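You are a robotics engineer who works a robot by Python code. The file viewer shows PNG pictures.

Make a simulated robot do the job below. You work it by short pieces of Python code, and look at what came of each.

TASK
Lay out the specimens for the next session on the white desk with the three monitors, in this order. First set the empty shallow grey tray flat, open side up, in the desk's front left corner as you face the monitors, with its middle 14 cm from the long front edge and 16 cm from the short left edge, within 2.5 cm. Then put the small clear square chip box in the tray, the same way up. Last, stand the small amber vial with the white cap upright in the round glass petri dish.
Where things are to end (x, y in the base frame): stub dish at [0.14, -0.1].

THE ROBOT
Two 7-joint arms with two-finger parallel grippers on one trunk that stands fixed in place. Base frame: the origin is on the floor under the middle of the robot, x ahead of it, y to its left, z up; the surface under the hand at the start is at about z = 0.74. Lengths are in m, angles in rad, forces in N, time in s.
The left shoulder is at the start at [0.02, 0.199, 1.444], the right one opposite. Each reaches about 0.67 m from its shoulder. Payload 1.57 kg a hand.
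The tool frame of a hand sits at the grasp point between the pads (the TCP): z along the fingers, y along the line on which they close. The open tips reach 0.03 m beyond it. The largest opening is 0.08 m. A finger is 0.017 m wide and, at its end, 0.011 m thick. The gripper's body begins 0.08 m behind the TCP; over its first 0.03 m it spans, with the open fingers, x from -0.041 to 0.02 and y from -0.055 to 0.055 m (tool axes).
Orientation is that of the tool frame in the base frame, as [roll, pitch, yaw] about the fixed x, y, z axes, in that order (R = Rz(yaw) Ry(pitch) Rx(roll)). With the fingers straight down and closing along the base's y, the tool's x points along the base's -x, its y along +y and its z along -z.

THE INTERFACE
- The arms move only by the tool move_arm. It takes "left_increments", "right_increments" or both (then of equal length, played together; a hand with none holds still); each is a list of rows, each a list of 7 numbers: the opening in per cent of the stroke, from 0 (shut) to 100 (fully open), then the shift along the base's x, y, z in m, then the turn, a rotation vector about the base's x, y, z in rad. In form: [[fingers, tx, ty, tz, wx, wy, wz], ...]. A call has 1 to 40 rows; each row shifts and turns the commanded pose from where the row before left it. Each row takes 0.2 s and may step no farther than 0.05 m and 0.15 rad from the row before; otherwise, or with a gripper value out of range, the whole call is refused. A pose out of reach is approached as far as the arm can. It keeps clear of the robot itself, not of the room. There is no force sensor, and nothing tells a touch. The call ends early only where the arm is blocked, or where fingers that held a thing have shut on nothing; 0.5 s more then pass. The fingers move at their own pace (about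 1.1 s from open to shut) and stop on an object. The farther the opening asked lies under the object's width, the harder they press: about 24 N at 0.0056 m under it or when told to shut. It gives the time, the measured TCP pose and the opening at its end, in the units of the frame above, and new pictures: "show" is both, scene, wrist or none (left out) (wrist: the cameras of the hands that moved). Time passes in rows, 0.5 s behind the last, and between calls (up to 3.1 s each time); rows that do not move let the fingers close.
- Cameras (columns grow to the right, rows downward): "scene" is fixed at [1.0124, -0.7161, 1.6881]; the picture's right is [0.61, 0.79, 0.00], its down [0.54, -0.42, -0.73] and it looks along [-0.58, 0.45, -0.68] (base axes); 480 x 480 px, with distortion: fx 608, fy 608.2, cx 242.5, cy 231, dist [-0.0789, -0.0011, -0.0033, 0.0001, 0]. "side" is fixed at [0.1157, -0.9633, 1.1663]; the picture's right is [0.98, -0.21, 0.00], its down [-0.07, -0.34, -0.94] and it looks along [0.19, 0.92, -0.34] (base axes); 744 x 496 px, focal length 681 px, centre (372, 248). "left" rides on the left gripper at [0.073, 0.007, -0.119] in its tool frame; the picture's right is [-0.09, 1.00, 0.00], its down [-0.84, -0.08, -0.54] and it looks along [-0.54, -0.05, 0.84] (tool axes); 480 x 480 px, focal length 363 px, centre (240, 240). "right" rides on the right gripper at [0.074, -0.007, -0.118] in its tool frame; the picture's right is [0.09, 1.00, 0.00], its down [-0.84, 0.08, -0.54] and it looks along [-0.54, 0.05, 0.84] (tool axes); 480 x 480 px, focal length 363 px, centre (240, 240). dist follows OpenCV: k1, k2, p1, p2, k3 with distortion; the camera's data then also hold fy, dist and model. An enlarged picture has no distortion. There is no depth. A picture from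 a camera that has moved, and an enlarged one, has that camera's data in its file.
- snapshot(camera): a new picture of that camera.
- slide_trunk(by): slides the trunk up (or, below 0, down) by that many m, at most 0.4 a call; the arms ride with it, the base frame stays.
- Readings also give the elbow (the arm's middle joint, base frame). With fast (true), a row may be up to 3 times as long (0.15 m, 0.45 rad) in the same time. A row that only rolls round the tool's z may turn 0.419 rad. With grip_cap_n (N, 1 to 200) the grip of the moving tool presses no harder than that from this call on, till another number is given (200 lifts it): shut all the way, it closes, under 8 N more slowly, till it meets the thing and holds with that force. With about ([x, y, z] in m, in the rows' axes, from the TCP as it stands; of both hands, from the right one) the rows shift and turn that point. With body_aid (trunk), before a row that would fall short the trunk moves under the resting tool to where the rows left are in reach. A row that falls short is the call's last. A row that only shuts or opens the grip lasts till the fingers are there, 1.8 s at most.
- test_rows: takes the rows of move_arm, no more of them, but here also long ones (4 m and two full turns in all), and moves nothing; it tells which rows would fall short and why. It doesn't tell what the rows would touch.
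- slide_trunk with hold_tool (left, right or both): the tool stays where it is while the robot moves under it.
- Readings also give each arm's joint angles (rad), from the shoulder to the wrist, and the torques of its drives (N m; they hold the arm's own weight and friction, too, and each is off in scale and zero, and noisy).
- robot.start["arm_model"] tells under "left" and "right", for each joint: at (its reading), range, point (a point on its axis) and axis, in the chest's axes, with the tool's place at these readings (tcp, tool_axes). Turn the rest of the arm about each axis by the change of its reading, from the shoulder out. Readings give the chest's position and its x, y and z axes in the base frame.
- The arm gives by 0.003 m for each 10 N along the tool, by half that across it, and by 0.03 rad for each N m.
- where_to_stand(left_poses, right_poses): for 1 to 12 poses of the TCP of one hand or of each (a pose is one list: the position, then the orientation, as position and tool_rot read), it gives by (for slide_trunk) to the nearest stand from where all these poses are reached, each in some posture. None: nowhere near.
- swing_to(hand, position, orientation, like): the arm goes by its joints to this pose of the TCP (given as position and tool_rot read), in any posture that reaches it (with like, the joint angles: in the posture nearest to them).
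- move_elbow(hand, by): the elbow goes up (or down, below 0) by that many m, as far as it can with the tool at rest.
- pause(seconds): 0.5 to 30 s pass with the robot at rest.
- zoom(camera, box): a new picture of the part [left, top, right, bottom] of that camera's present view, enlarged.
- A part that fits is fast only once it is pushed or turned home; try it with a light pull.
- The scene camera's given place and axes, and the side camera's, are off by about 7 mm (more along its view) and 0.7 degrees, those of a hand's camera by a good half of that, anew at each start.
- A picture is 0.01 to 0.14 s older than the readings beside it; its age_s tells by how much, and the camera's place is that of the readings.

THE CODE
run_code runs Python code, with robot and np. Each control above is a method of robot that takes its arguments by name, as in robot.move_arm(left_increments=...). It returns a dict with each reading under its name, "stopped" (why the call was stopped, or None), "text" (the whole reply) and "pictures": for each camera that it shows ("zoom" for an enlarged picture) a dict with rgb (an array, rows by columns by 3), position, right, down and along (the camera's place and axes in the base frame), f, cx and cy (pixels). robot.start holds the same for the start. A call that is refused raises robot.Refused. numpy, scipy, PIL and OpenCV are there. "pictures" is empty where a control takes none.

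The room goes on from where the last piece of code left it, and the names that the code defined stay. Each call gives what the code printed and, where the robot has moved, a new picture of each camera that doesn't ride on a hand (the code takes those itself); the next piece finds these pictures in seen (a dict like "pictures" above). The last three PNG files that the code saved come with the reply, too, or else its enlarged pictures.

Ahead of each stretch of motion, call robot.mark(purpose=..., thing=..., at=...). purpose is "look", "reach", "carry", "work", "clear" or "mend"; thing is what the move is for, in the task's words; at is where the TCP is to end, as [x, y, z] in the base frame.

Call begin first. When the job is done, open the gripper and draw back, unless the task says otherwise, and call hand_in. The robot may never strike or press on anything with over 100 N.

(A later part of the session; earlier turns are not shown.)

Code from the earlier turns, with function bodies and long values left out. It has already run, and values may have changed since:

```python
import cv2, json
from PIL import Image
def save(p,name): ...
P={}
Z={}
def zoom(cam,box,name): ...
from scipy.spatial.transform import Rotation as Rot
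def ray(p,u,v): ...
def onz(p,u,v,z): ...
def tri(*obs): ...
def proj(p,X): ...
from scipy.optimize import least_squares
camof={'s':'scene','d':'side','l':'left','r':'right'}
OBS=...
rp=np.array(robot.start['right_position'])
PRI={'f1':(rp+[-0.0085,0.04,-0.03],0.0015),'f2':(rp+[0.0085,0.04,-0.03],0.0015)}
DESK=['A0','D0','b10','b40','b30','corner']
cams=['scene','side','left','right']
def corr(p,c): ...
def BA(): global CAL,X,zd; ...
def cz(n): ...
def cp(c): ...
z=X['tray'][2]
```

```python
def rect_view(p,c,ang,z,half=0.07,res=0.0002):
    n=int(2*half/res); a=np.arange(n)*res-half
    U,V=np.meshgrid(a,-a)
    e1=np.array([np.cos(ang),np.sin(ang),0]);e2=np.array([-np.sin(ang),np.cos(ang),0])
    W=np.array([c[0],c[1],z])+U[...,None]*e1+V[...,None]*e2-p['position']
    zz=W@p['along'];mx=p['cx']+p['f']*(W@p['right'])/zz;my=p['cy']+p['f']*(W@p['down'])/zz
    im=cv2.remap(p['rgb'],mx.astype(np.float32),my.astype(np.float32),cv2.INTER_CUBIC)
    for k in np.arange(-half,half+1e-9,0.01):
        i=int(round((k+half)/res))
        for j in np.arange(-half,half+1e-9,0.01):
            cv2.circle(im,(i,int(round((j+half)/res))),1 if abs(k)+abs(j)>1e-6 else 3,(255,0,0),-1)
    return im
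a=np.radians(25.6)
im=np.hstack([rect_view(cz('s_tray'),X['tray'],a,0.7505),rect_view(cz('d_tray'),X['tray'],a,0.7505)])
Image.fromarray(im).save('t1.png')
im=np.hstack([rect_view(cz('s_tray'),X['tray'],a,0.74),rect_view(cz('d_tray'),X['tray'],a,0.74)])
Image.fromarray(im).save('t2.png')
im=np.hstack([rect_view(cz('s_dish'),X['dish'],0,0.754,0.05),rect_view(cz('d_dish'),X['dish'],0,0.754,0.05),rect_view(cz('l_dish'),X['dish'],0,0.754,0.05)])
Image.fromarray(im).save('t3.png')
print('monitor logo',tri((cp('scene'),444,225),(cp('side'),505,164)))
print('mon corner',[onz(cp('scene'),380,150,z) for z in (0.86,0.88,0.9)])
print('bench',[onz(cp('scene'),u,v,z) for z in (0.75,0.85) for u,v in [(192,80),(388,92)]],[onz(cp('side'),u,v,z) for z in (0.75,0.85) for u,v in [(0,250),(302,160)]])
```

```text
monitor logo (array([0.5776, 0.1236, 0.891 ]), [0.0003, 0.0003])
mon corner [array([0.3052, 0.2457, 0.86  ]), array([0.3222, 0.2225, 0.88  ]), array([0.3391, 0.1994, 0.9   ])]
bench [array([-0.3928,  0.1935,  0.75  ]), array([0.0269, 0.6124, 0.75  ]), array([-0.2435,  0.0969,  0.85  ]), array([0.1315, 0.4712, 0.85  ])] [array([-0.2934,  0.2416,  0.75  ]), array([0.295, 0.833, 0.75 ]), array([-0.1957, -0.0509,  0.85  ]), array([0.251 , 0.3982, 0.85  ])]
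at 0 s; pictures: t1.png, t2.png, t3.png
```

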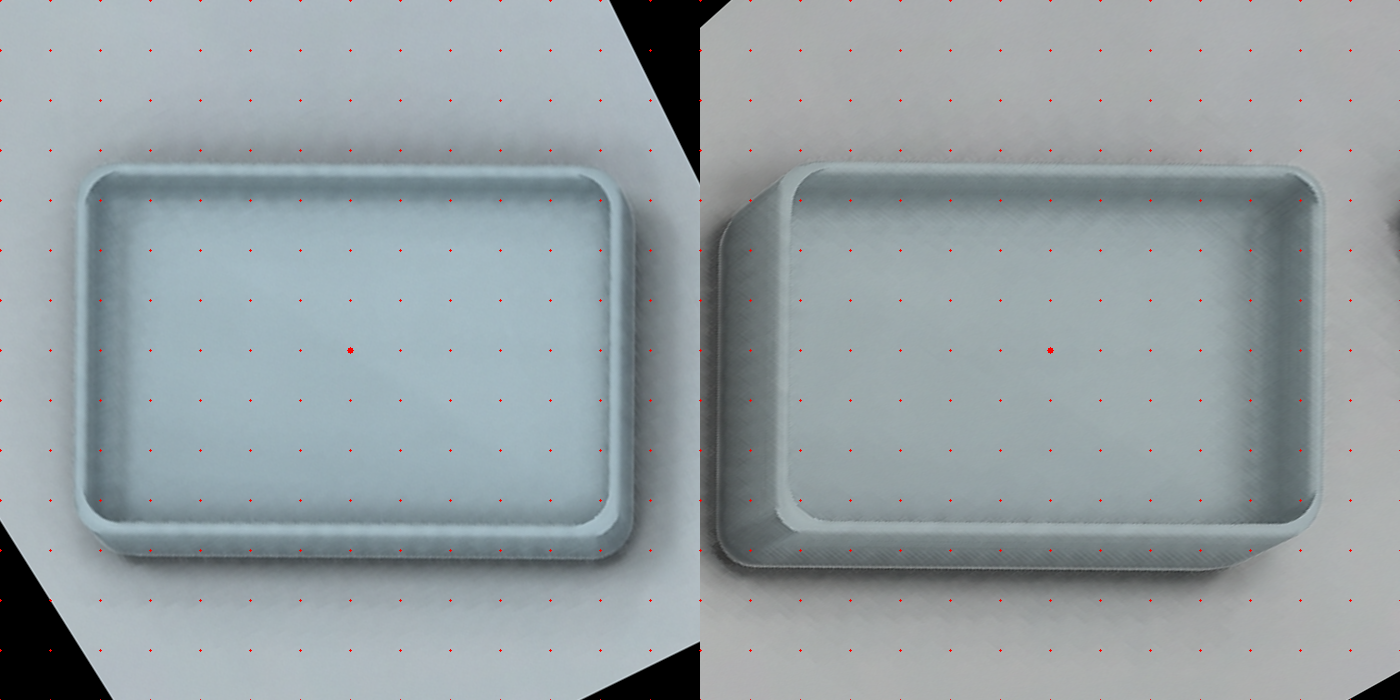

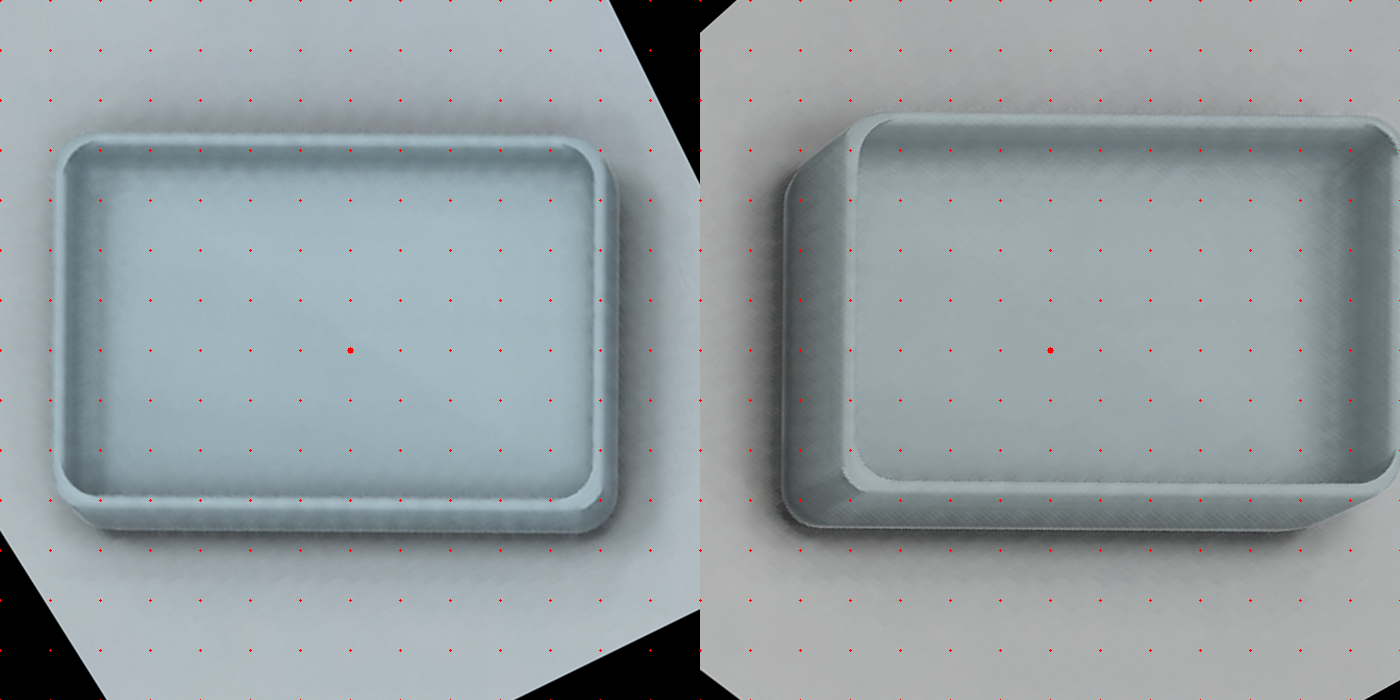

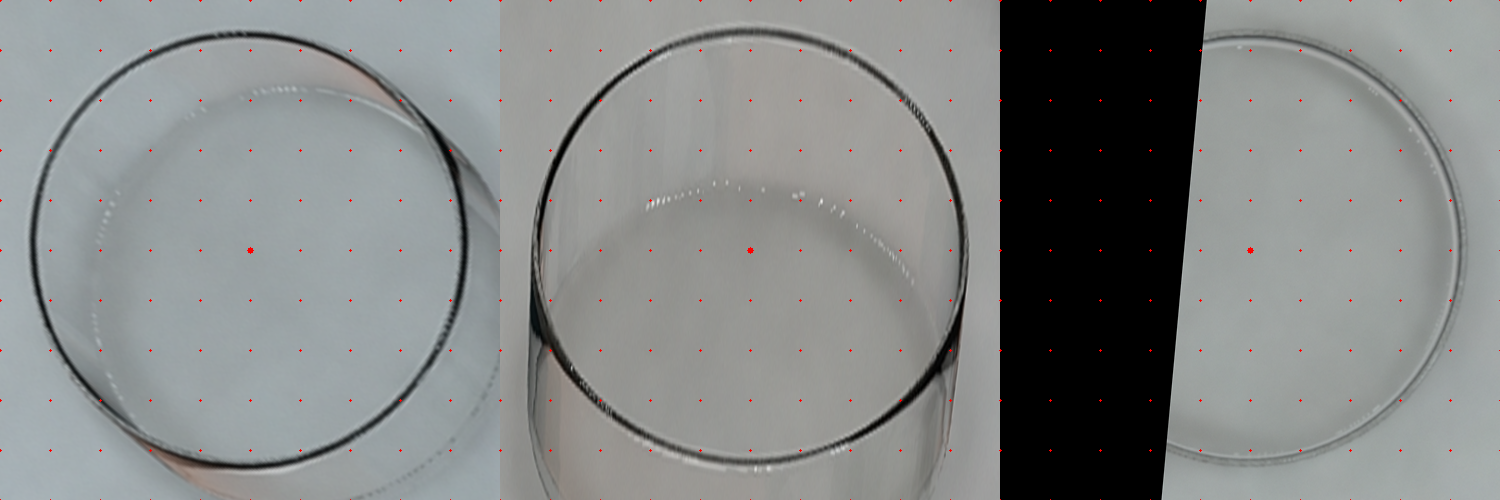

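```python
R0=np.array([[-1,0,0],[0,1,0],[0,0,-1.]])
def ori(yaw,lean):  # deg; fingers lean toward heading yaw
    return Rot.from_euler('z',yaw,degrees=True)*Rot.from_euler('y',-lean,degrees=True)*Rot.from_matrix(R0)
def pose(p,R): return [float(v) for v in list(p)+list(R.as_euler('xyz'))]
AM=robot.start['arm_model']
def fk(h,q):
    m=AM[h];R=np.eye(3);t=np.zeros(3);pts=[]
    for i in range(7):
        a=np.array(m['axis'][i]);a/=np.linalg.norm(a);p=np.array(m['point'][i])
        pts.append(R@p+t)
        Ri=Rot.from_rotvec(a*(q[i]-m['at'][i])).as_matrix()
        t=t+R@(p-Ri@p);R=R@Ri
    return R@np.array(m['tcp'])+t,R@np.array(m['tool_axes']).T,pts
for q4 in (0.035,0.2,0.4,0.6,0.8):
    q=list(AM['right']['at']);q[3]=q4;_,_,pts=fk('right',q);print(q4,np.linalg.norm(pts[5]-pts[1]))
def tcp_for(c,yaw,lean,ahead):
    R=ori(yaw,lean);return np.array(c)-ahead*R.as_matrix()[:,2],R
for lean in (20,25,30,35,40,45):
    p,R=tcp_for([0.4826,-0.4035,0.747],25.3,lean,0.03)
    print(lean,'tray',robot.where_to_stand(right_poses=[pose(p,R)])['text'])
    p,R=tcp_for([0.511,-0.258,0.749],34.5,lean,0.025)
    print(lean,'box',robot.where_to_stand(right_poses=[pose(p,R)])['text'])
    p,R=tcp_for([0.5424,-0.2123,0.765],15,lean,0.015)
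    print(lean,'vial',robot.where_to_stand(right_poses=[pose(p,R)])['text'])
print('rod',tri((cp('scene'),408,8),(cp('side'),240,110)))
print('mon top',[onz(cp('scene'),403,13,z) for z in (1.18,1.2,1.22)])
```

```text
0.035 0.46074939980622803
0.2 0.46284464812491666
0.4 0.46117019932929293
0.6 0.45489525184403906
0.8 0.444082813887805
20 tray by: None
20 box by: -0.5
20 vial by: None
25 tray by: None
25 box by: -0.5
25 vial by: -0.5
30 tray by: -0.5
30 box by: -0.5
30 vial by: -0.5
35 tray by: -0.5
35 box by: -0.5
35 vial by: -0.5
40 tray by: -0.5
40 box by: -0.5
40 vial by: -0.5
45 tray by: -0.5
45 box by: -0.5
45 vial by: -0.5
rod (array([0.1087, 0.5508, 0.9876]), [0.0613, 0.0613])
mon top [array([0.2896, 0.2614, 1.18  ]), array([0.3179, 0.223 , 1.2   ]), array([0.3461, 0.1847, 1.22  ])]
at 0 s; pictures: scene, side
```

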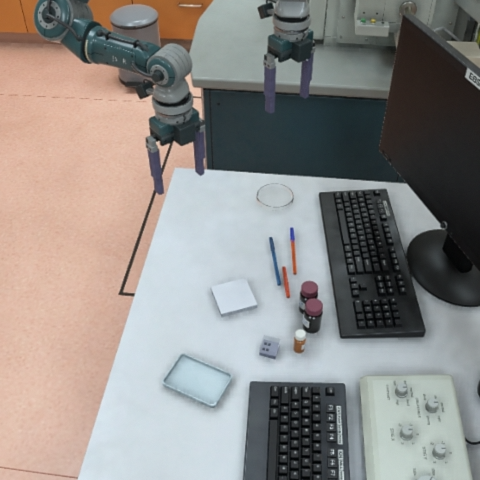

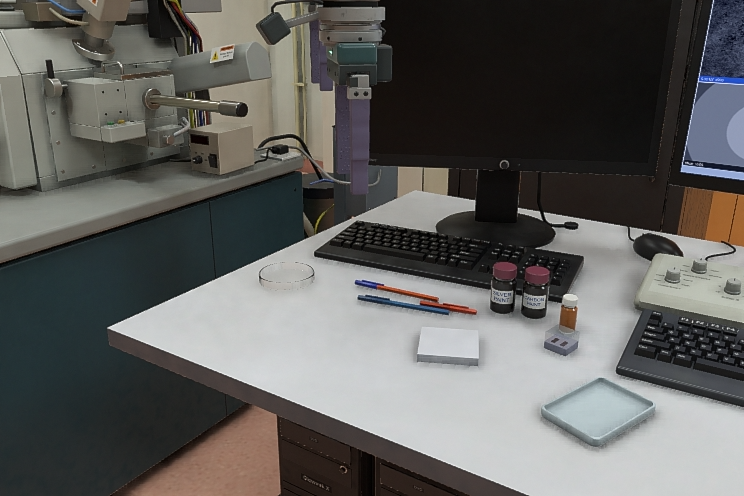

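```python
def ik(h,p,R,zc,q0,w=0.02):
    rg=np.array(AM[h]['range']);tgt=np.array(p)-[0,0,zc];q0=np.clip(q0,rg[:,0]+1e-3,rg[:,1]-1e-3)
    def r(q):
        t,M,_=fk(h,q)
        return np.concatenate([(t-tgt)*10,(Rot.from_matrix(M)*R.inv()).as_rotvec()*2,w*(q-q0)])
    s=least_squares(r,q0,bounds=(rg[:,0],rg[:,1]))
    t,M,pts=fk(h,s.x)
    return s.x,np.linalg.norm(s.fun[:3])/10,np.linalg.norm(s.fun[3:6])/2,pts[3]+[0,0,zc],pts[5]+[0,0,zc]
for zc in (1.044,1.08,1.12):
  for lean in (30,35,40,45):
    out=[]
    for c,yaw,ah in [([0.4826,-0.4035,0.747],25.3,0.03),([0.511,-0.258,0.749],34.5,0.025),([0.5424,-0.2123,0.765],15,0.015)]:
        p,R=tcp_for(c,yaw,lean,ah);w=p-0.21*R.as_matrix()[:,2]
        out.append(round(np.linalg.norm(w-[0.02,-0.1989,zc]),3))
    print(zc,lean,out)
qR=np.array(AM['right']['at']);qL=np.array(AM['left']['at'])
zc=1.06
for nm,c,yaw,ah in [('tray',[0.4826,-0.4035,0.747],25.3,0.03),('goal135',[0.1416,-0.0973,0.747],135.3,0.03),('goal90',[0.1416,-0.0973,0.747],90,0.03),('goal45',[0.1416,-0.0973,0.747],45.3,0.03),('dish',[0.184,0.034,0.767],110,0.015)]:
    p,R=tcp_for(c,yaw,35,ah);print(nm,*ik('right',p,R,zc,qR))
for d in ([-0.10,0.30,0.06,0,0,1.2],[-0.10,0.30,0.06,0,0,0],[-0.10,0.33,0.0,0,0,0.8],[-0.12,0.36,0.03,0,0,1.0]):
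    print(d,robot.test_rows(left_increments=[[100]+d])['text'])
```

```text
1.044 30 [np.float64(0.446), np.float64(0.424), np.float64(0.424)]
1.044 35 [np.float64(0.44), np.float64(0.416), np.float64(0.412)]
1.044 40 [np.float64(0.436), np.float64(0.41), np.float64(0.401)]
1.044 45 [np.float64(0.434), np.float64(0.407), np.float64(0.392)]
1.08 30 [np.float64(0.454), np.float64(0.433), np.float64(0.433)]
1.08 35 [np.float64(0.45), np.float64(0.426), np.float64(0.421)]
1.08 40 [np.float64(0.447), np.float64(0.422), np.float64(0.412)]
1.08 45 [np.float64(0.446), np.float64(0.42), np.float64(0.404)]
1.12 30 [np.float64(0.467), np.float64(0.446), np.float64(0.446)]
1.12 35 [np.float64(0.464), np.float64(0.441), np.float64(0.435)]
1.12 40 [np.float64(0.462), np.float64(0.438), np.float64(0.427)]
1.12 45 [np.float64(0.462), np.float64(0.437), np.float64(0.421)]
tray [ 0.7559  0.7262 -0.0807  0.8023  1.0478 -1.2694 -0.928 ] 0.00013568114219001924 0.0006850824908882525 [ 0.1627 -0.3562  0.9468] [ 0.358  -0.4621  0.9437]
goal135 [ 0.2114  0.6619 -0.4928  2.2388  1.4027 -1.8851 -1.2987] 2.672058714273986e-05 0.00022586922309296144 [ 0.0838 -0.3361  0.8729] [ 0.2394 -0.194   0.9437]
goal90 [-0.3649  0.9569 -0.1816  2.5133  1.2437 -1.28   -0.8   ] 0.010678601658621296 0.05206148627116219 [-0.0064 -0.3917  0.9185] [ 0.1579 -0.2426  0.9325]
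goal45 [-0.8871  1.1336 -0.4843  2.5133 -0.2619 -0.4726  0.6191] 0.04789333880682651 0.19575082703136065 [-0.0524 -0.4104  0.9711] [ 0.0362 -0.2329  0.8709]
dish [ 0.3856  0.3206 -0.8188  2.1788  1.0358 -1.6842 -0.6731] 1.1214105965396513e-05 0.00014600607564255202 [ 0.1243 -0.2561  0.8508] [ 0.2281 -0.0872  0.9514]
[-0.1, 0.3, 0.06, 0, 0, 1.2] left hand would fall short: row 1 (row 1: joint 4 at its end (1 is at the shoulder); short by 0.098 m and 0.367 rad; the last pose is in reach with the trunk moved by 0.05 m; with body_aid the robot looks for a place from which the rows are in reach)
[-0.1, 0.3, 0.06, 0, 0, 0] left hand would fall short: row 1 (row 1: joint 4 at its end (1 is at the shoulder); short by 0.098 m and 0.0 rad; the last pose is in reach with the trunk moved by 0.05 m; with body_aid the robot looks for a place from which the rows are in reach)
[-0.1, 0.33, 0.0, 0, 0, 0.8] every row is in reach
[-0.12, 0.36, 0.03, 0, 0, 1.0] every row is in reach
at 0 s; pictures: scene, side
```

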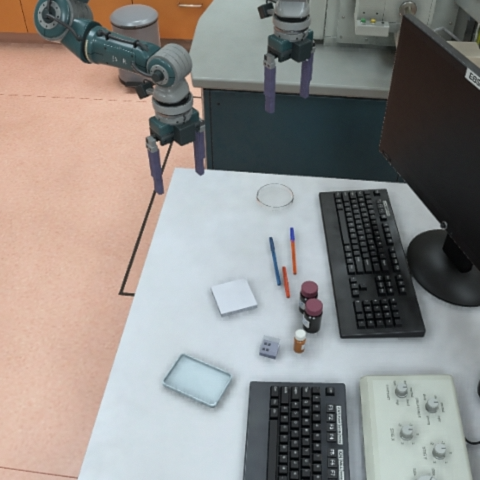

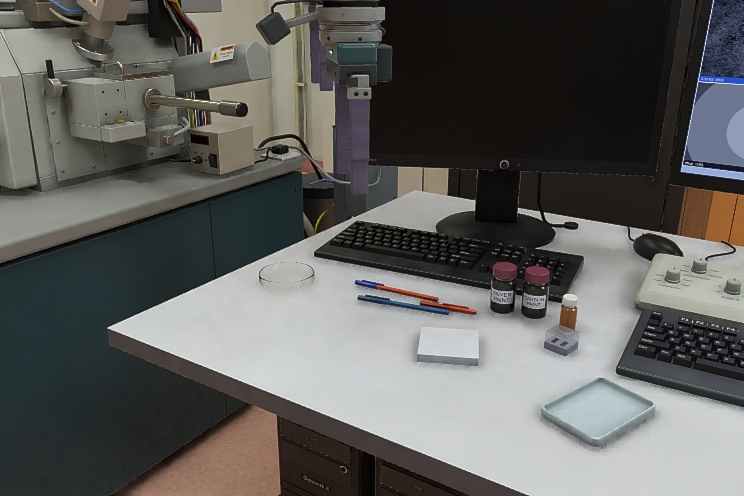

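```python
from scipy.interpolate import BSpline
last=robot.start
def cur(h='right'): return np.array(last[h+'_position']),Rot.from_euler('xyz',last[h+'_tool_rot'])
def path(p0,Ra,ctrl,Rb,g,vmax=0.04,wmax=0.125,rwin=(0,1),n=None,nmin=3):
    """smooth path by control points; the turn is spread over rwin of the path's length"""
    C=np.array([p0]+list(ctrl),float);k=min(2,len(C)-1)
    t=np.r_[[0]*k,np.linspace(0,1,len(C)-k+1),[1]*k]
    Q=BSpline(t,C,k)(np.linspace(0,1,801))
    ds=np.linalg.norm(np.diff(Q,axis=0),axis=1);s=np.r_[0,np.cumsum(ds)];s/=max(s[-1],1e-9)
    rv=(Rb*Ra.inv()).as_rotvec()
    f=np.clip((s-rwin[0])/(rwin[1]-rwin[0]),0,1);f=0.5*f+0.5*f*f*(3-2*f)
    c=np.r_[0,np.cumsum(((ds/vmax)**4+(np.diff(f)*np.linalg.norm(rv)/wmax)**4)**0.25)]
    if n is None: n=max(nmin,int(np.ceil(c[-1]+2.6)))
    i=np.arange(n);w=np.minimum(1,np.minimum((i+1)/3,(n-i)/4));cc=np.r_[0,np.cumsum(w)]/w.sum()*c[-1]
    Pn=np.array([np.interp(cc,c,Q[:,j]) for j in range(3)]).T;fn=np.interp(cc,c,f)
    return [[float(g)]+[float(v) for v in Pn[j+1]-Pn[j]]+[float(v) for v in rv*(fn[j+1]-fn[j])] for j in range(n)]
def rep(r):
    global last
    last=r;print(r['text'])
    return r
pG,RG=tcp_for([0.4826,-0.4035,0.747],25.3,35,0.03)
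pl,Rl=cur('left');pr,Rr=cur()
L1=path(pl,Rl,[[0.145,0.32,pl[2]]],Rl,100)
mid=np.array([0.385,-0.365,1.003])
R1=path(pr,Rr,[mid],RG,100,n=len(L1))
print(np.array(L1),np.array(R1))
print(robot.test_rows(left_increments=L1,right_increments=R1)['text'])
for zc in (1.444,1.3,1.15,1.054):
    qR,*o=ik('right',mid,RG,zc,qR);print(zc,qR,*o)
```

```text
[[100.      -0.0038   0.0124   0.       0.       0.       0.    ]
 [100.      -0.0076   0.0248   0.       0.       0.       0.    ]
 [100.      -0.0114   0.0372   0.       0.       0.       0.    ]
 [100.      -0.0114   0.0372   0.       0.       0.       0.    ]
 [100.      -0.0114   0.0372   0.       0.       0.       0.    ]
 [100.      -0.0114   0.0372  -0.       0.       0.       0.    ]
 [100.      -0.0114   0.0372   0.       0.       0.       0.    ]
 [100.      -0.0114   0.0372   0.       0.       0.       0.    ]
 [100.      -0.0085   0.0279   0.       0.       0.       0.    ]
 [100.      -0.0057   0.0186   0.       0.       0.       0.    ]
 [100.      -0.0028   0.0093   0.       0.       0.       0.    ]] [[100.       0.0077  -0.0057  -0.       0.0041  -0.0181   0.0128]
 [100.       0.0138  -0.0102  -0.       0.0097  -0.0433   0.0306]
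 [100.       0.0177  -0.0131  -0.       0.0161  -0.0716   0.0506]
 [100.       0.0157  -0.0116  -0.       0.0166  -0.074    0.0523]
 [100.       0.0149  -0.011   -0.       0.0168  -0.0747   0.0529]
 [100.       0.0147  -0.0109  -0.       0.0168  -0.0748   0.0529]
 [100.       0.0152  -0.0112  -0.       0.0167  -0.0744   0.0527]
 [100.       0.0166  -0.0122  -0.       0.0164  -0.0731   0.0517]
 [100.       0.0142  -0.0105  -0.       0.0117  -0.0522   0.037 ]
 [100.       0.0108  -0.008   -0.       0.007   -0.0312   0.0221]
 [100.       0.0058  -0.0043  -0.       0.003   -0.0132   0.0094]]
every row is in reach
1.444 [ 0.2069  0.6072 -0.0083  0.9835  1.1583 -0.898  -1.0262] 0.00010309434766212316 0.0005826684052641587 [ 0.0861 -0.3352  1.2571] [ 0.2761 -0.4163  1.1752]
1.3 [ 0.0825  0.8436  0.1451  1.5981  1.1394 -1.2479 -0.5374] 3.0437482140606414e-05 0.00013843811969913272 [ 0.0587 -0.3801  1.1465] [ 0.2762 -0.4165  1.175 ]
1.15 [ 0.4002  1.0759  0.1446  1.7399  1.3303 -1.5925 -0.2807] 1.3168317223192228e-05 8.923015736112307e-05 [ 0.0869 -0.4112  1.0586] [ 0.2761 -0.4164  1.175 ]
1.054 [ 0.9503  1.0621 -0.059   1.608   1.3457 -1.8956 -0.2172] 2.7515164674883135e-05 0.00016681838682017103 [ 0.1311 -0.4071  1.0068] [ 0.2761 -0.4164  1.175 ]
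at 0 s; pictures: scene, side
```

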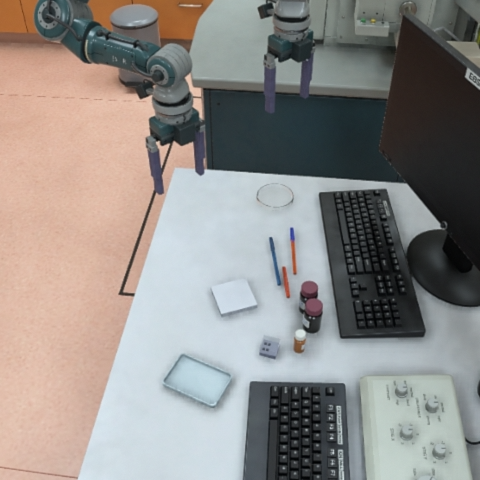

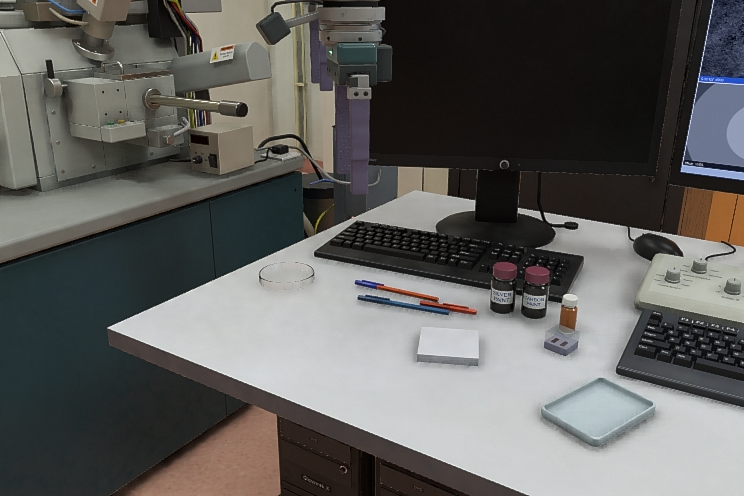

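```python
mid=np.array([0.378,-0.362,0.985])
R1=path(pr,Rr,[mid],RG,100,n=len(L1))
t=robot.test_rows(left_increments=L1,right_increments=R1)['text'];print(t)
assert 'every row' in t
robot.mark(purpose='reach',thing='shallow grey tray',at=[float(v) for v in pG])
r=rep(robot.move_arm(left_increments=L1,right_increments=R1,show='wrist'))
save(r['pictures']['left'],'l.png');save(r['pictures']['right'],'r.png');W1=r['pictures']
```

```text
every row is in reach
clock: 2.7
left_position: [0.1455, 0.3221, 1.0767]
left_tool_rot: [-3.14, 0.001, 3.141]
left_width: 0.0799
left_joint angles: [-0.869, 1.086, 0.246, 2.3, 0.871, -1.318, 0.548]
left_joint torques: [0.31, 3.14, 2.94, 2.08, -0.08, -0.09, 0.01]
left_elbow: [-0.0427, 0.4132, 1.3595]
right_position: [0.3759, -0.3612, 0.9866]
right_tool_rot: [3.136, 0.61, -2.703]
right_width: 0.0801
right_joint angles: [0.215, 0.684, -0.237, 0.925, 1.372, -0.75, -1.049]
right_joint torques: [5.19, 5.82, 2.07, 2.32, 0.17, 0.3, 0.07]
right_elbow: [0.0857, -0.3439, 1.2638]
left joints allow a turn about the tool's z of: [3.665, -3.316]
right joints allow a turn about the tool's z of: [4.189, -1.92]
trunk travel left (down, up): [-0.819, 0.421]
chest position: [-0.0008, -0.0006, 1.4442]
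chest axes: [[1.0, 0.0, 0.0], [0.0, 1.0, 0.0], [0.0, 0.0, 1.0]]
at 3 s; pictures: scene, side, l.png, r.png
```

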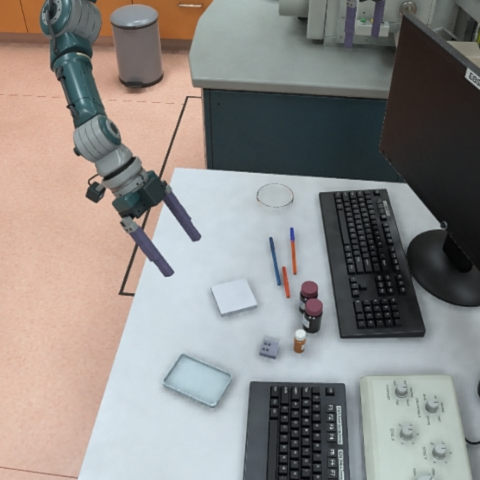

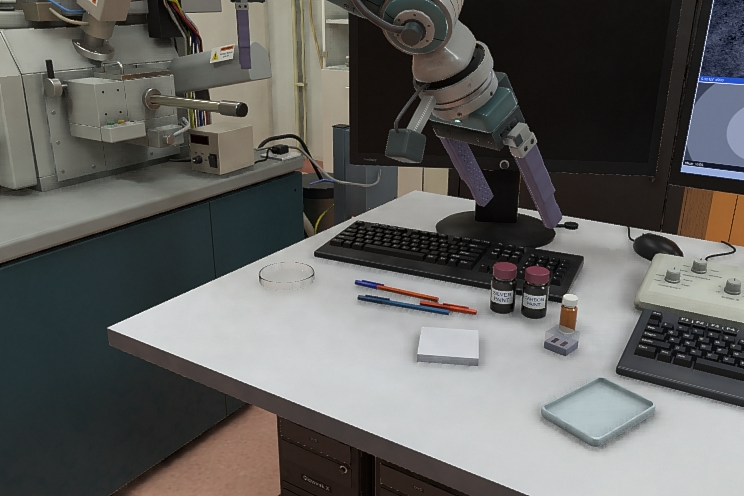

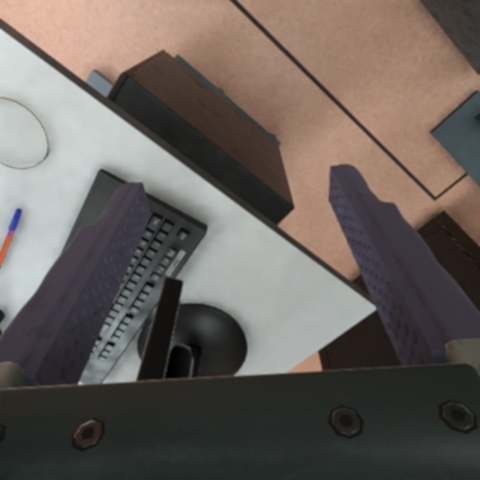

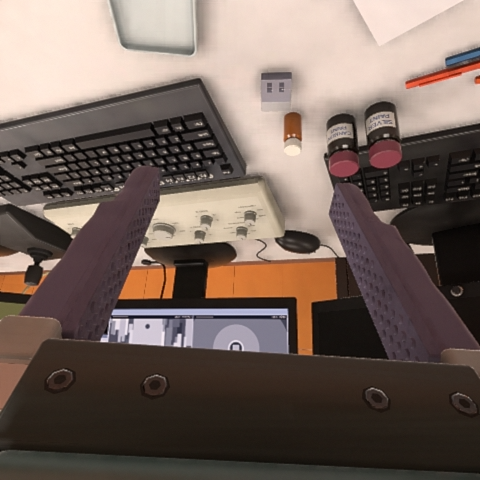

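```python
r=rep(robot.slide_trunk(by=-0.385,hold_tool='right'))
zoom('right',[230,55,340,165],'r_box2')
zoom('right',[100,0,210,110],'r_tray2')
```

```text
clock: 8.8
left_position: [0.1454, 0.3211, 0.6916]
left_tool_rot: [3.141, 0.001, 3.141]
left_width: 0.0799
left_joint angles: [-0.86, 1.075, 0.239, 2.299, 0.862, -1.326, 0.541]
left_joint torques: [1.04, 3.23, 2.5, 1.75, -0.08, 0.08, -0.02]
left_elbow: [-0.0486, 0.4139, 0.9714]
right_position: [0.3754, -0.3617, 0.9863]
right_tool_rot: [3.137, 0.609, -2.704]
right_width: 0.0801
right_joint angles: [0.78, 1.309, -0.187, 1.709, 1.567, -1.595, -0.171]
right_joint torques: [5.4, 5.36, 4.25, 0.69, 0.11, 0.55, 0.0]
right_elbow: [0.0838, -0.4298, 1.0313]
trunk travel left (down, up): [-0.434, 0.806]
chest position: [0.0, -0.0006, 1.0616]
chest axes: [[1.0, 0.0, 0.0], [0.0, 1.0, 0.0], [0.0, 0.0, 1.0]]
r_box2 (480, 480, 3) {'position': array([ 0.2628, -0.4219,  1.0395]), 'right': array([-0.4933,  0.8685, -0.0498]), 'down': array([0.3075, 0.2275, 0.9239]), 'along': array([ 0.8137,  0.4404, -0.3793]), 'f': 1585.8, 'cx': 43.6, 'cy': 807.3, 'age_s': 0.031}
r_tray2 (480, 480, 3) {'position': array([ 0.2628, -0.4219,  1.0395]), 'right': array([-0.4933,  0.8685, -0.0498]), 'down': array([0.3075, 0.2275, 0.9239]), 'along': array([ 0.8137,  0.4404, -0.3793]), 'f': 1585.8, 'cx': 610.9, 'cy': 1047.3, 'age_s': 0.031}
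at 9 s; pictures: scene, side, r_box2.png, r_tray2.png
```

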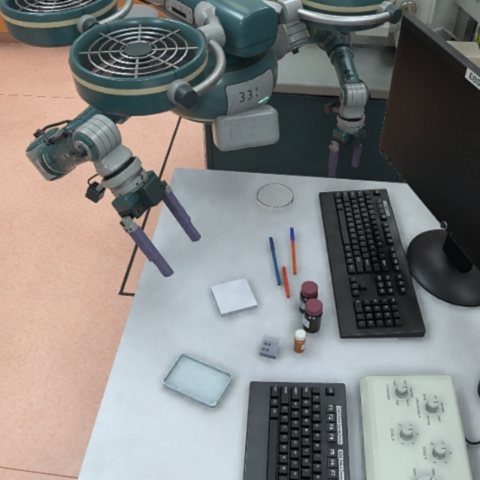

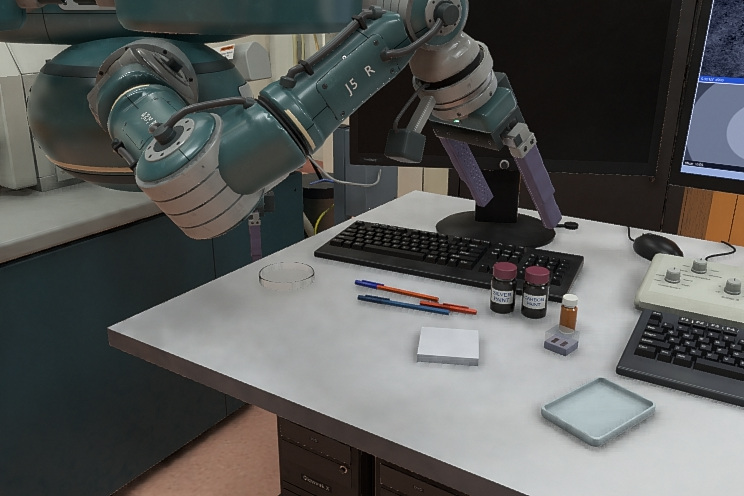

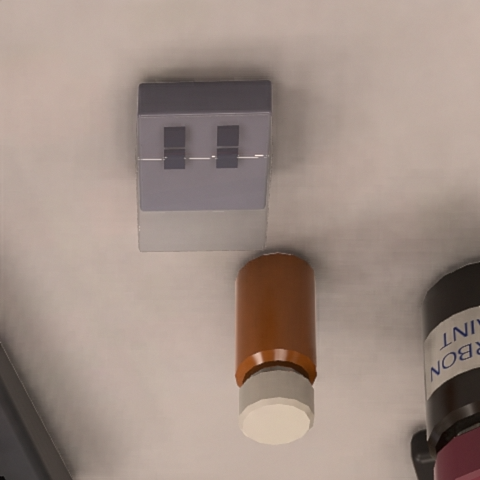

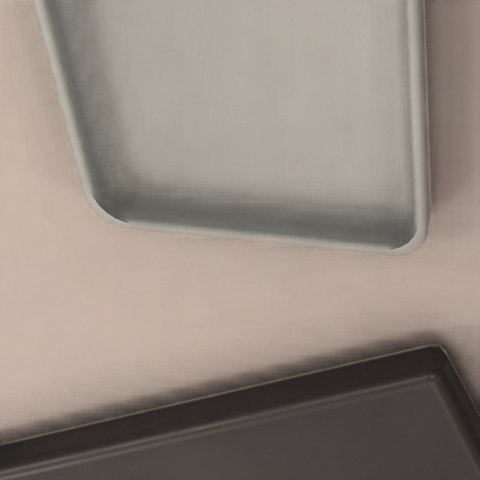

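```python
for k,u,v in [('c1',228,136),('c2',227,158),('c3',175,137),('c4',175,159),('cap',276,421),('b2',267,250),('b3',138,251),('b10',271,80),('b40',140,83)]:
    print(k,proj(cz('r_box2'),X[k]),u,v);OBS[k].append(('r_box2',u,v))
BA()
a=np.radians(25.3)
Image.fromarray(np.hstack([rect_view(cz('s_tray'),X['tray'],a,0.7505),rect_view(cz('r_tray2'),X['tray'],a,0.7505)])).save('t1.png')
TC=np.array([X['tray'][0],X['tray'][1]+0.0003,0.7475])
pG,RG=tcp_for(TC,25.3,35,0.03);print(pG)
pr,Rr=cur()
pre=pG+[-0.005,-0.0024,0.028]
R2=path(pr,Rr,[pre+[-0.02,0,0.07],pre],RG,100)
t=robot.test_rows(right_increments=R2+[[100]+list(pG-pre)+[0,0,0]])['text'];print(t)
assert 'every row' in t
r=rep(robot.move_arm(right_increments=R2,show='wrist'));print(pre,RG.as_euler('xyz'))
Z['r_pre']=r['pictures']['right'];Image.fromarray(Z['r_pre']['rgb']).resize((960,960),Image.LANCZOS).save('r.png')
zoom('side',[500,320,710,460],'d_pre')
```

```text
c1 [219.6489 132.4289] 228 136
c2 [218.4566 155.0429] 227 158
c3 [165.8972 133.7224] 175 137
c4 [166.1621 155.8167] 175 159
cap [268.0567 418.1446] 276 421
b2 [256.4973 245.3223] 267 250
b3 [132.0575 248.8948] 138 251
b10 [262.0921  77.3256] 271 80
b40 [129.8206  80.65  ] 140 83
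cost 24.541996833406294 desk 0.7415603046797661
{'scene': array([-0.    , -0.0049,  0.0101, -0.004 ,  0.004 ,  0.0057]), 'side': array([-0.0007,  0.004 , -0.0044, -0.0019, -0.0058, -0.0057]), 'left': array([-0.0029,  0.0007,  0.0041, -0.0023,  0.0012, -0.0037]), 'right': array([-0.0022,  0.0048, -0.0048,  0.0018,  0.0001, -0.0036])}
A [ 0.318  -0.2549  0.7518] [0.5, 0.1, 0.8, 1.2]
B [ 0.3432 -0.1845  0.7518] [0.3, 0.8, 0.8, 0.8]
C [ 0.4136 -0.2097  0.7519] [0.4, 0.3, 0.5]
D [ 0.3884 -0.28    0.7517] [1.0, 0.3, 0.4, 1.1]
A0 [ 0.318  -0.2549  0.7417] [0.4, 0.5, 0.6]
D0 [ 0.3885 -0.2796  0.7415] [0.7, 1.4]
p1 [ 0.2857 -0.006   0.7464] [1.0, 1.1, 1.4, 0.3]
p2 [ 0.3937 -0.0922  0.7453] [0.9, 0.4, 0.6]
p3 [ 0.2798 -0.0628  0.7462] [0.7, 1.4, 1.3, 0.7]
p4 [ 0.396  -0.1376  0.7453] [0.9, 1.4, 1.3]
p5 [ 0.4337 -0.1459  0.7463] [0.4, 0.6, 0.3, 0.8]
p6 [ 0.3648 -0.0983  0.7455] [0.9, 0.6, 0.6]
cap [ 0.5392 -0.2117  0.7899] [0.3, 0.1, 0.7, 0.6, 0.1]
bot1 [ 0.5152 -0.1578  0.8076] [0.6, 1.5, 2.0]
bot2 [ 0.4776 -0.1342  0.8081] [0.2, 0.2]
c1 [ 0.4969 -0.258   0.7529] [1.0, 0.4, 1.3, 0.5]
c2 [ 0.5027 -0.2541  0.7529] [0.7, 0.5, 0.3, 0.2]
c3 [ 0.5042 -0.2684  0.7527] [0.3, 0.1, 0.1, 0.2]
c4 [ 0.5098 -0.2646  0.7529] [0.1, 0.0, 0.2, 0.1]
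b1 [ 0.4866 -0.2532  0.765 ] [1.2, 1.1, 0.9]
b2 [ 0.5122 -0.2355  0.7644] [0.8, 1.6, 1.2, 1.8]
b3 [ 0.5303 -0.2613  0.7643] [2.0, 2.9, 1.0, 1.1]
b4 [ 0.5038 -0.2788  0.7645] [0.3, 0.5]
b10 [ 0.4869 -0.253   0.7415] [0.2, 0.7, 0.2]
b40 [ 0.5044 -0.2787  0.7414] [1.1, 0.9, 0.8, 0.8]
b30 [ 0.5296 -0.2613  0.7415] [0.4, 0.7]
corner [-0.0702 -0.0858  0.7416] [0.2, 0.2]
dish [0.1826 0.0324 0.7555] [0.6, 0.4]
tray [ 0.4803 -0.4023  0.751 ] [1.7, 1.2]
f1 [ 0.2285 -0.2156  0.9732] [1.1, 0.1, 0.5]
f2 [ 0.2441 -0.2154  0.9729] [1.4, 0.6]
[ 0.4647 -0.4094  0.7721]
every row is in reach
clock: 10.9
left_position: [0.1455, 0.3212, 0.6914]
left_tool_rot: [3.141, 0.001, 3.141]
left_width: 0.0799
left_joint angles: [-0.86, 1.075, 0.237, 2.297, 0.862, -1.325, 0.541]
left_joint torques: [0.71, 3.86, 2.77, 1.88, 0.02, 0.01, 0.0]
left_elbow: [-0.0486, 0.4139, 0.9714]
right_position: [0.4616, -0.4122, 0.7992]
right_tool_rot: [-3.141, 0.613, -2.696]
right_width: 0.0801
right_joint angles: [0.766, 0.902, -0.367, 0.941, 1.318, -1.215, -0.791]
right_joint torques: [7.83, 5.46, 3.03, 2.32, 0.2, 0.38, 0.06]
right_elbow: [0.1464, -0.3821, 0.9673]
right joints allow a turn about the tool's z of: [3.84, -2.269]
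trunk travel left (down, up): [-0.434, 0.806]
chest position: [0.0, -0.0006, 1.0616]
chest axes: [[1.0, 0.0, 0.0], [0.0, 1.0, 0.0], [0.0, 0.0, 1.0]]
[ 0.4597 -0.4118  0.8001] [-3.1416  0.6109 -2.7   ]
d_pre (496, 744, 3) {'position': array([ 0.1157, -0.9633,  1.1663]), 'right': array([ 0.9782, -0.2076,  0.    ]), 'down': array([-0.0716, -0.3373, -0.9387]), 'along': array([ 0.1948,  0.9182, -0.3448]), 'f': 2414.0, 'cx': -453.5, 'cy': -255.1, 'age_s': 0.037}
at 11 s; pictures: scene, side, t1.png, r.png, d_pre.png
```

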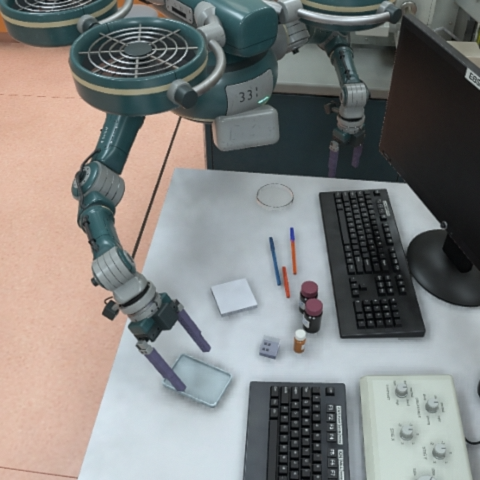

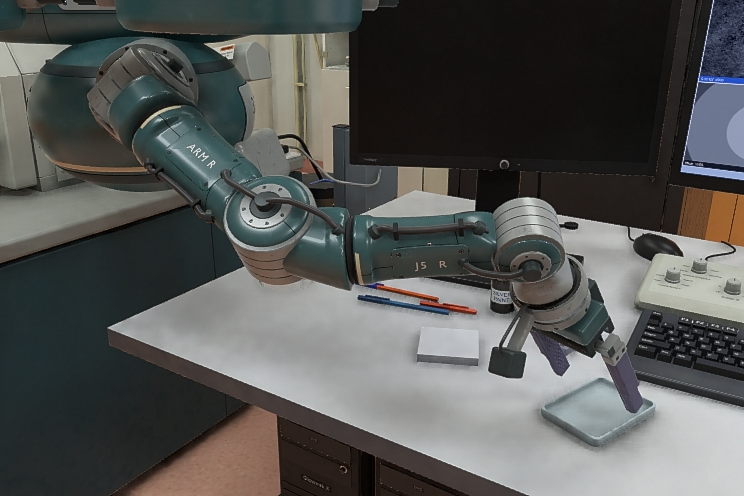

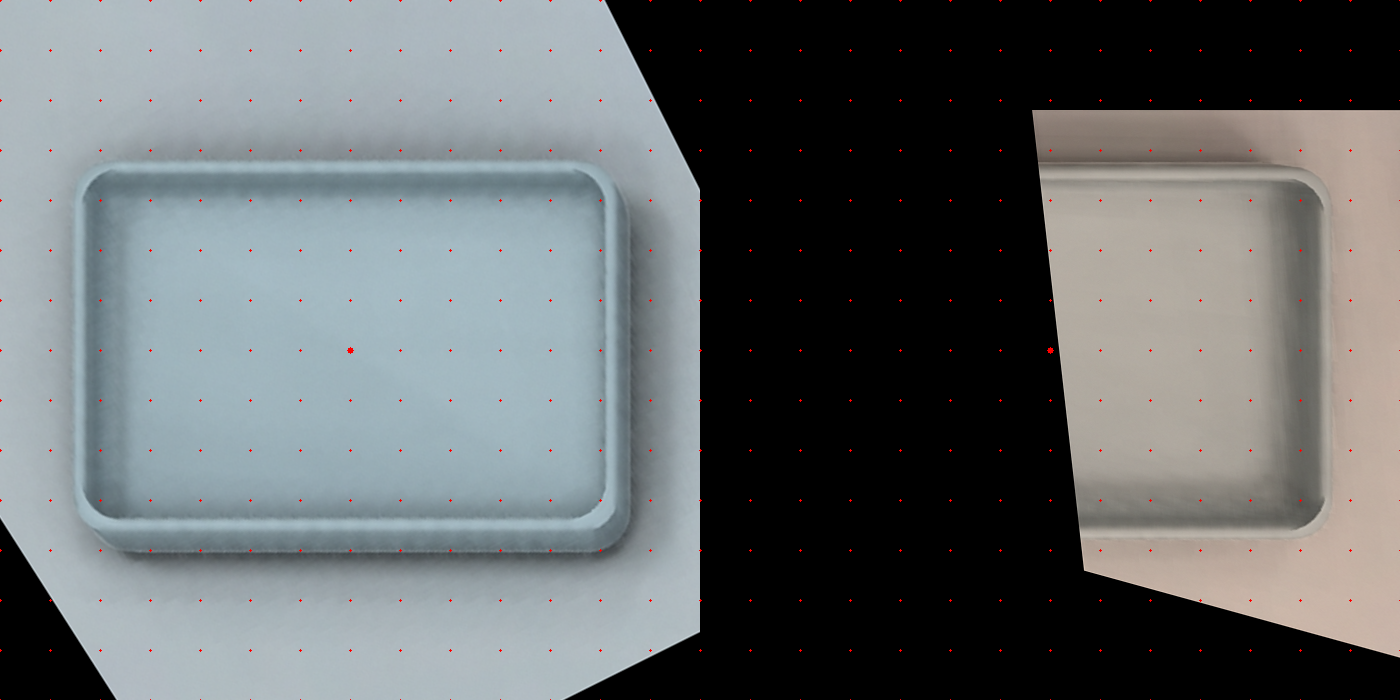

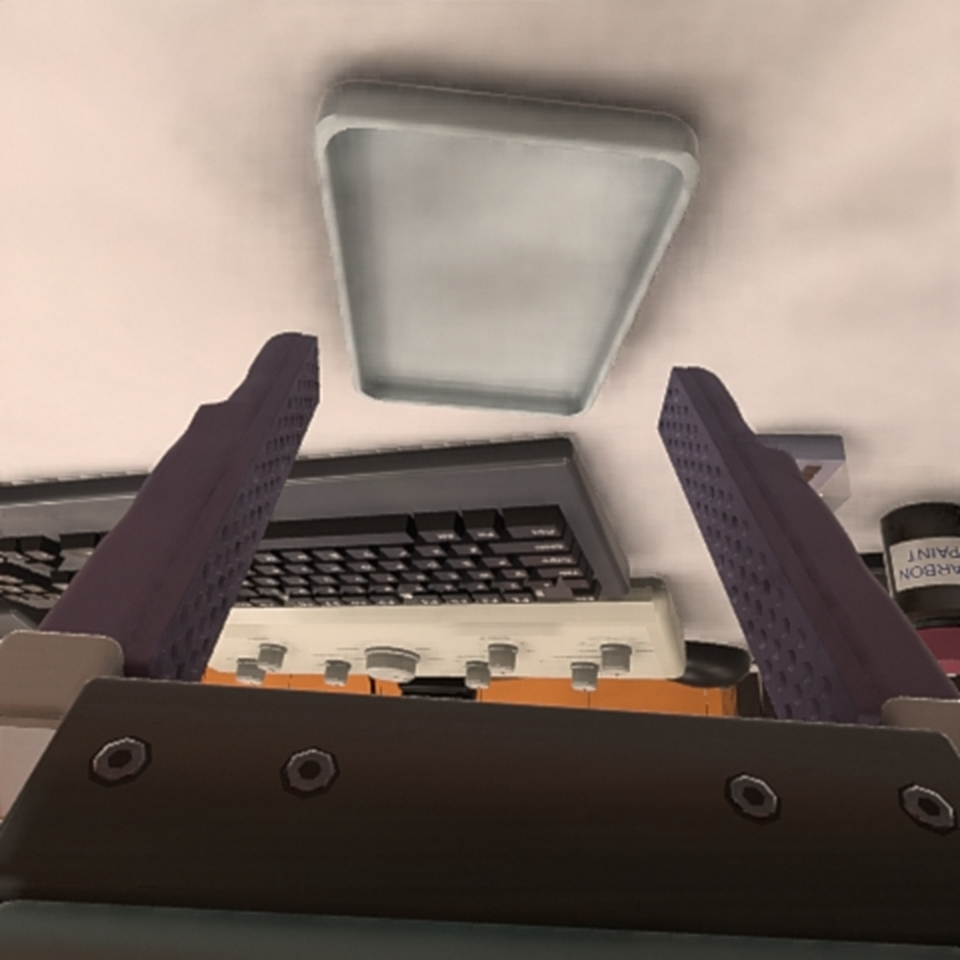

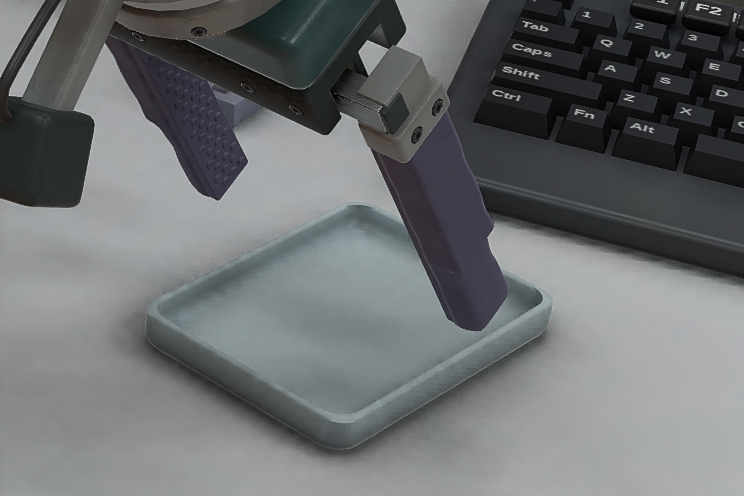

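```python
zoom('right',[130,20,370,260],'r_pre2')
zoom('scene',[155,325,240,410],'s_pre')
zoom('side',[525,340,660,430],'d_pre2')
POSE={'start':(np.array(robot.start['right_position']),Rot.from_euler('xyz',robot.start['right_tool_rot'])),'pre':cur()}
for n in ('r_pre2','s_pre'): Image.fromarray(Z[n]['rgb']).resize((960,960),Image.LANCZOS).save(n+'.png')
```

```text
r_pre2 (480, 480, 3) {'position': array([ 0.3465, -0.4736,  0.8523]), 'right': array([-0.4946,  0.8674, -0.0548]), 'down': array([0.3011, 0.2302, 0.9254]), 'along': array([ 0.8153,  0.4412, -0.375 ]), 'f': 726.8, 'cx': 220.0, 'cy': 440.0, 'age_s': 0.049}
s_pre (480, 480, 3) {'position': array([ 1.0124, -0.7161,  1.6881]), 'right': array([0.6125, 0.7905, 0.    ]), 'down': array([ 0.5412, -0.4194, -0.7289]), 'along': array([-0.5761,  0.4464, -0.6847]), 'f': 3363.9, 'cx': 491.7, 'cy': -521.9, 'age_s': 0.033}
d_pre2 (496, 744, 3) {'position': array([ 0.1157, -0.9633,  1.1663]), 'right': array([ 0.9782, -0.2076,  0.    ]), 'down': array([-0.0716, -0.3373, -0.9387]), 'along': array([ 0.1948,  0.9182, -0.3448]), 'f': 3755.1, 'cx': -843.2, 'cy': -507.0, 'age_s': 0.037}
at 11 s; pictures: d_pre2.png, r_pre2.png, s_pre.png
```

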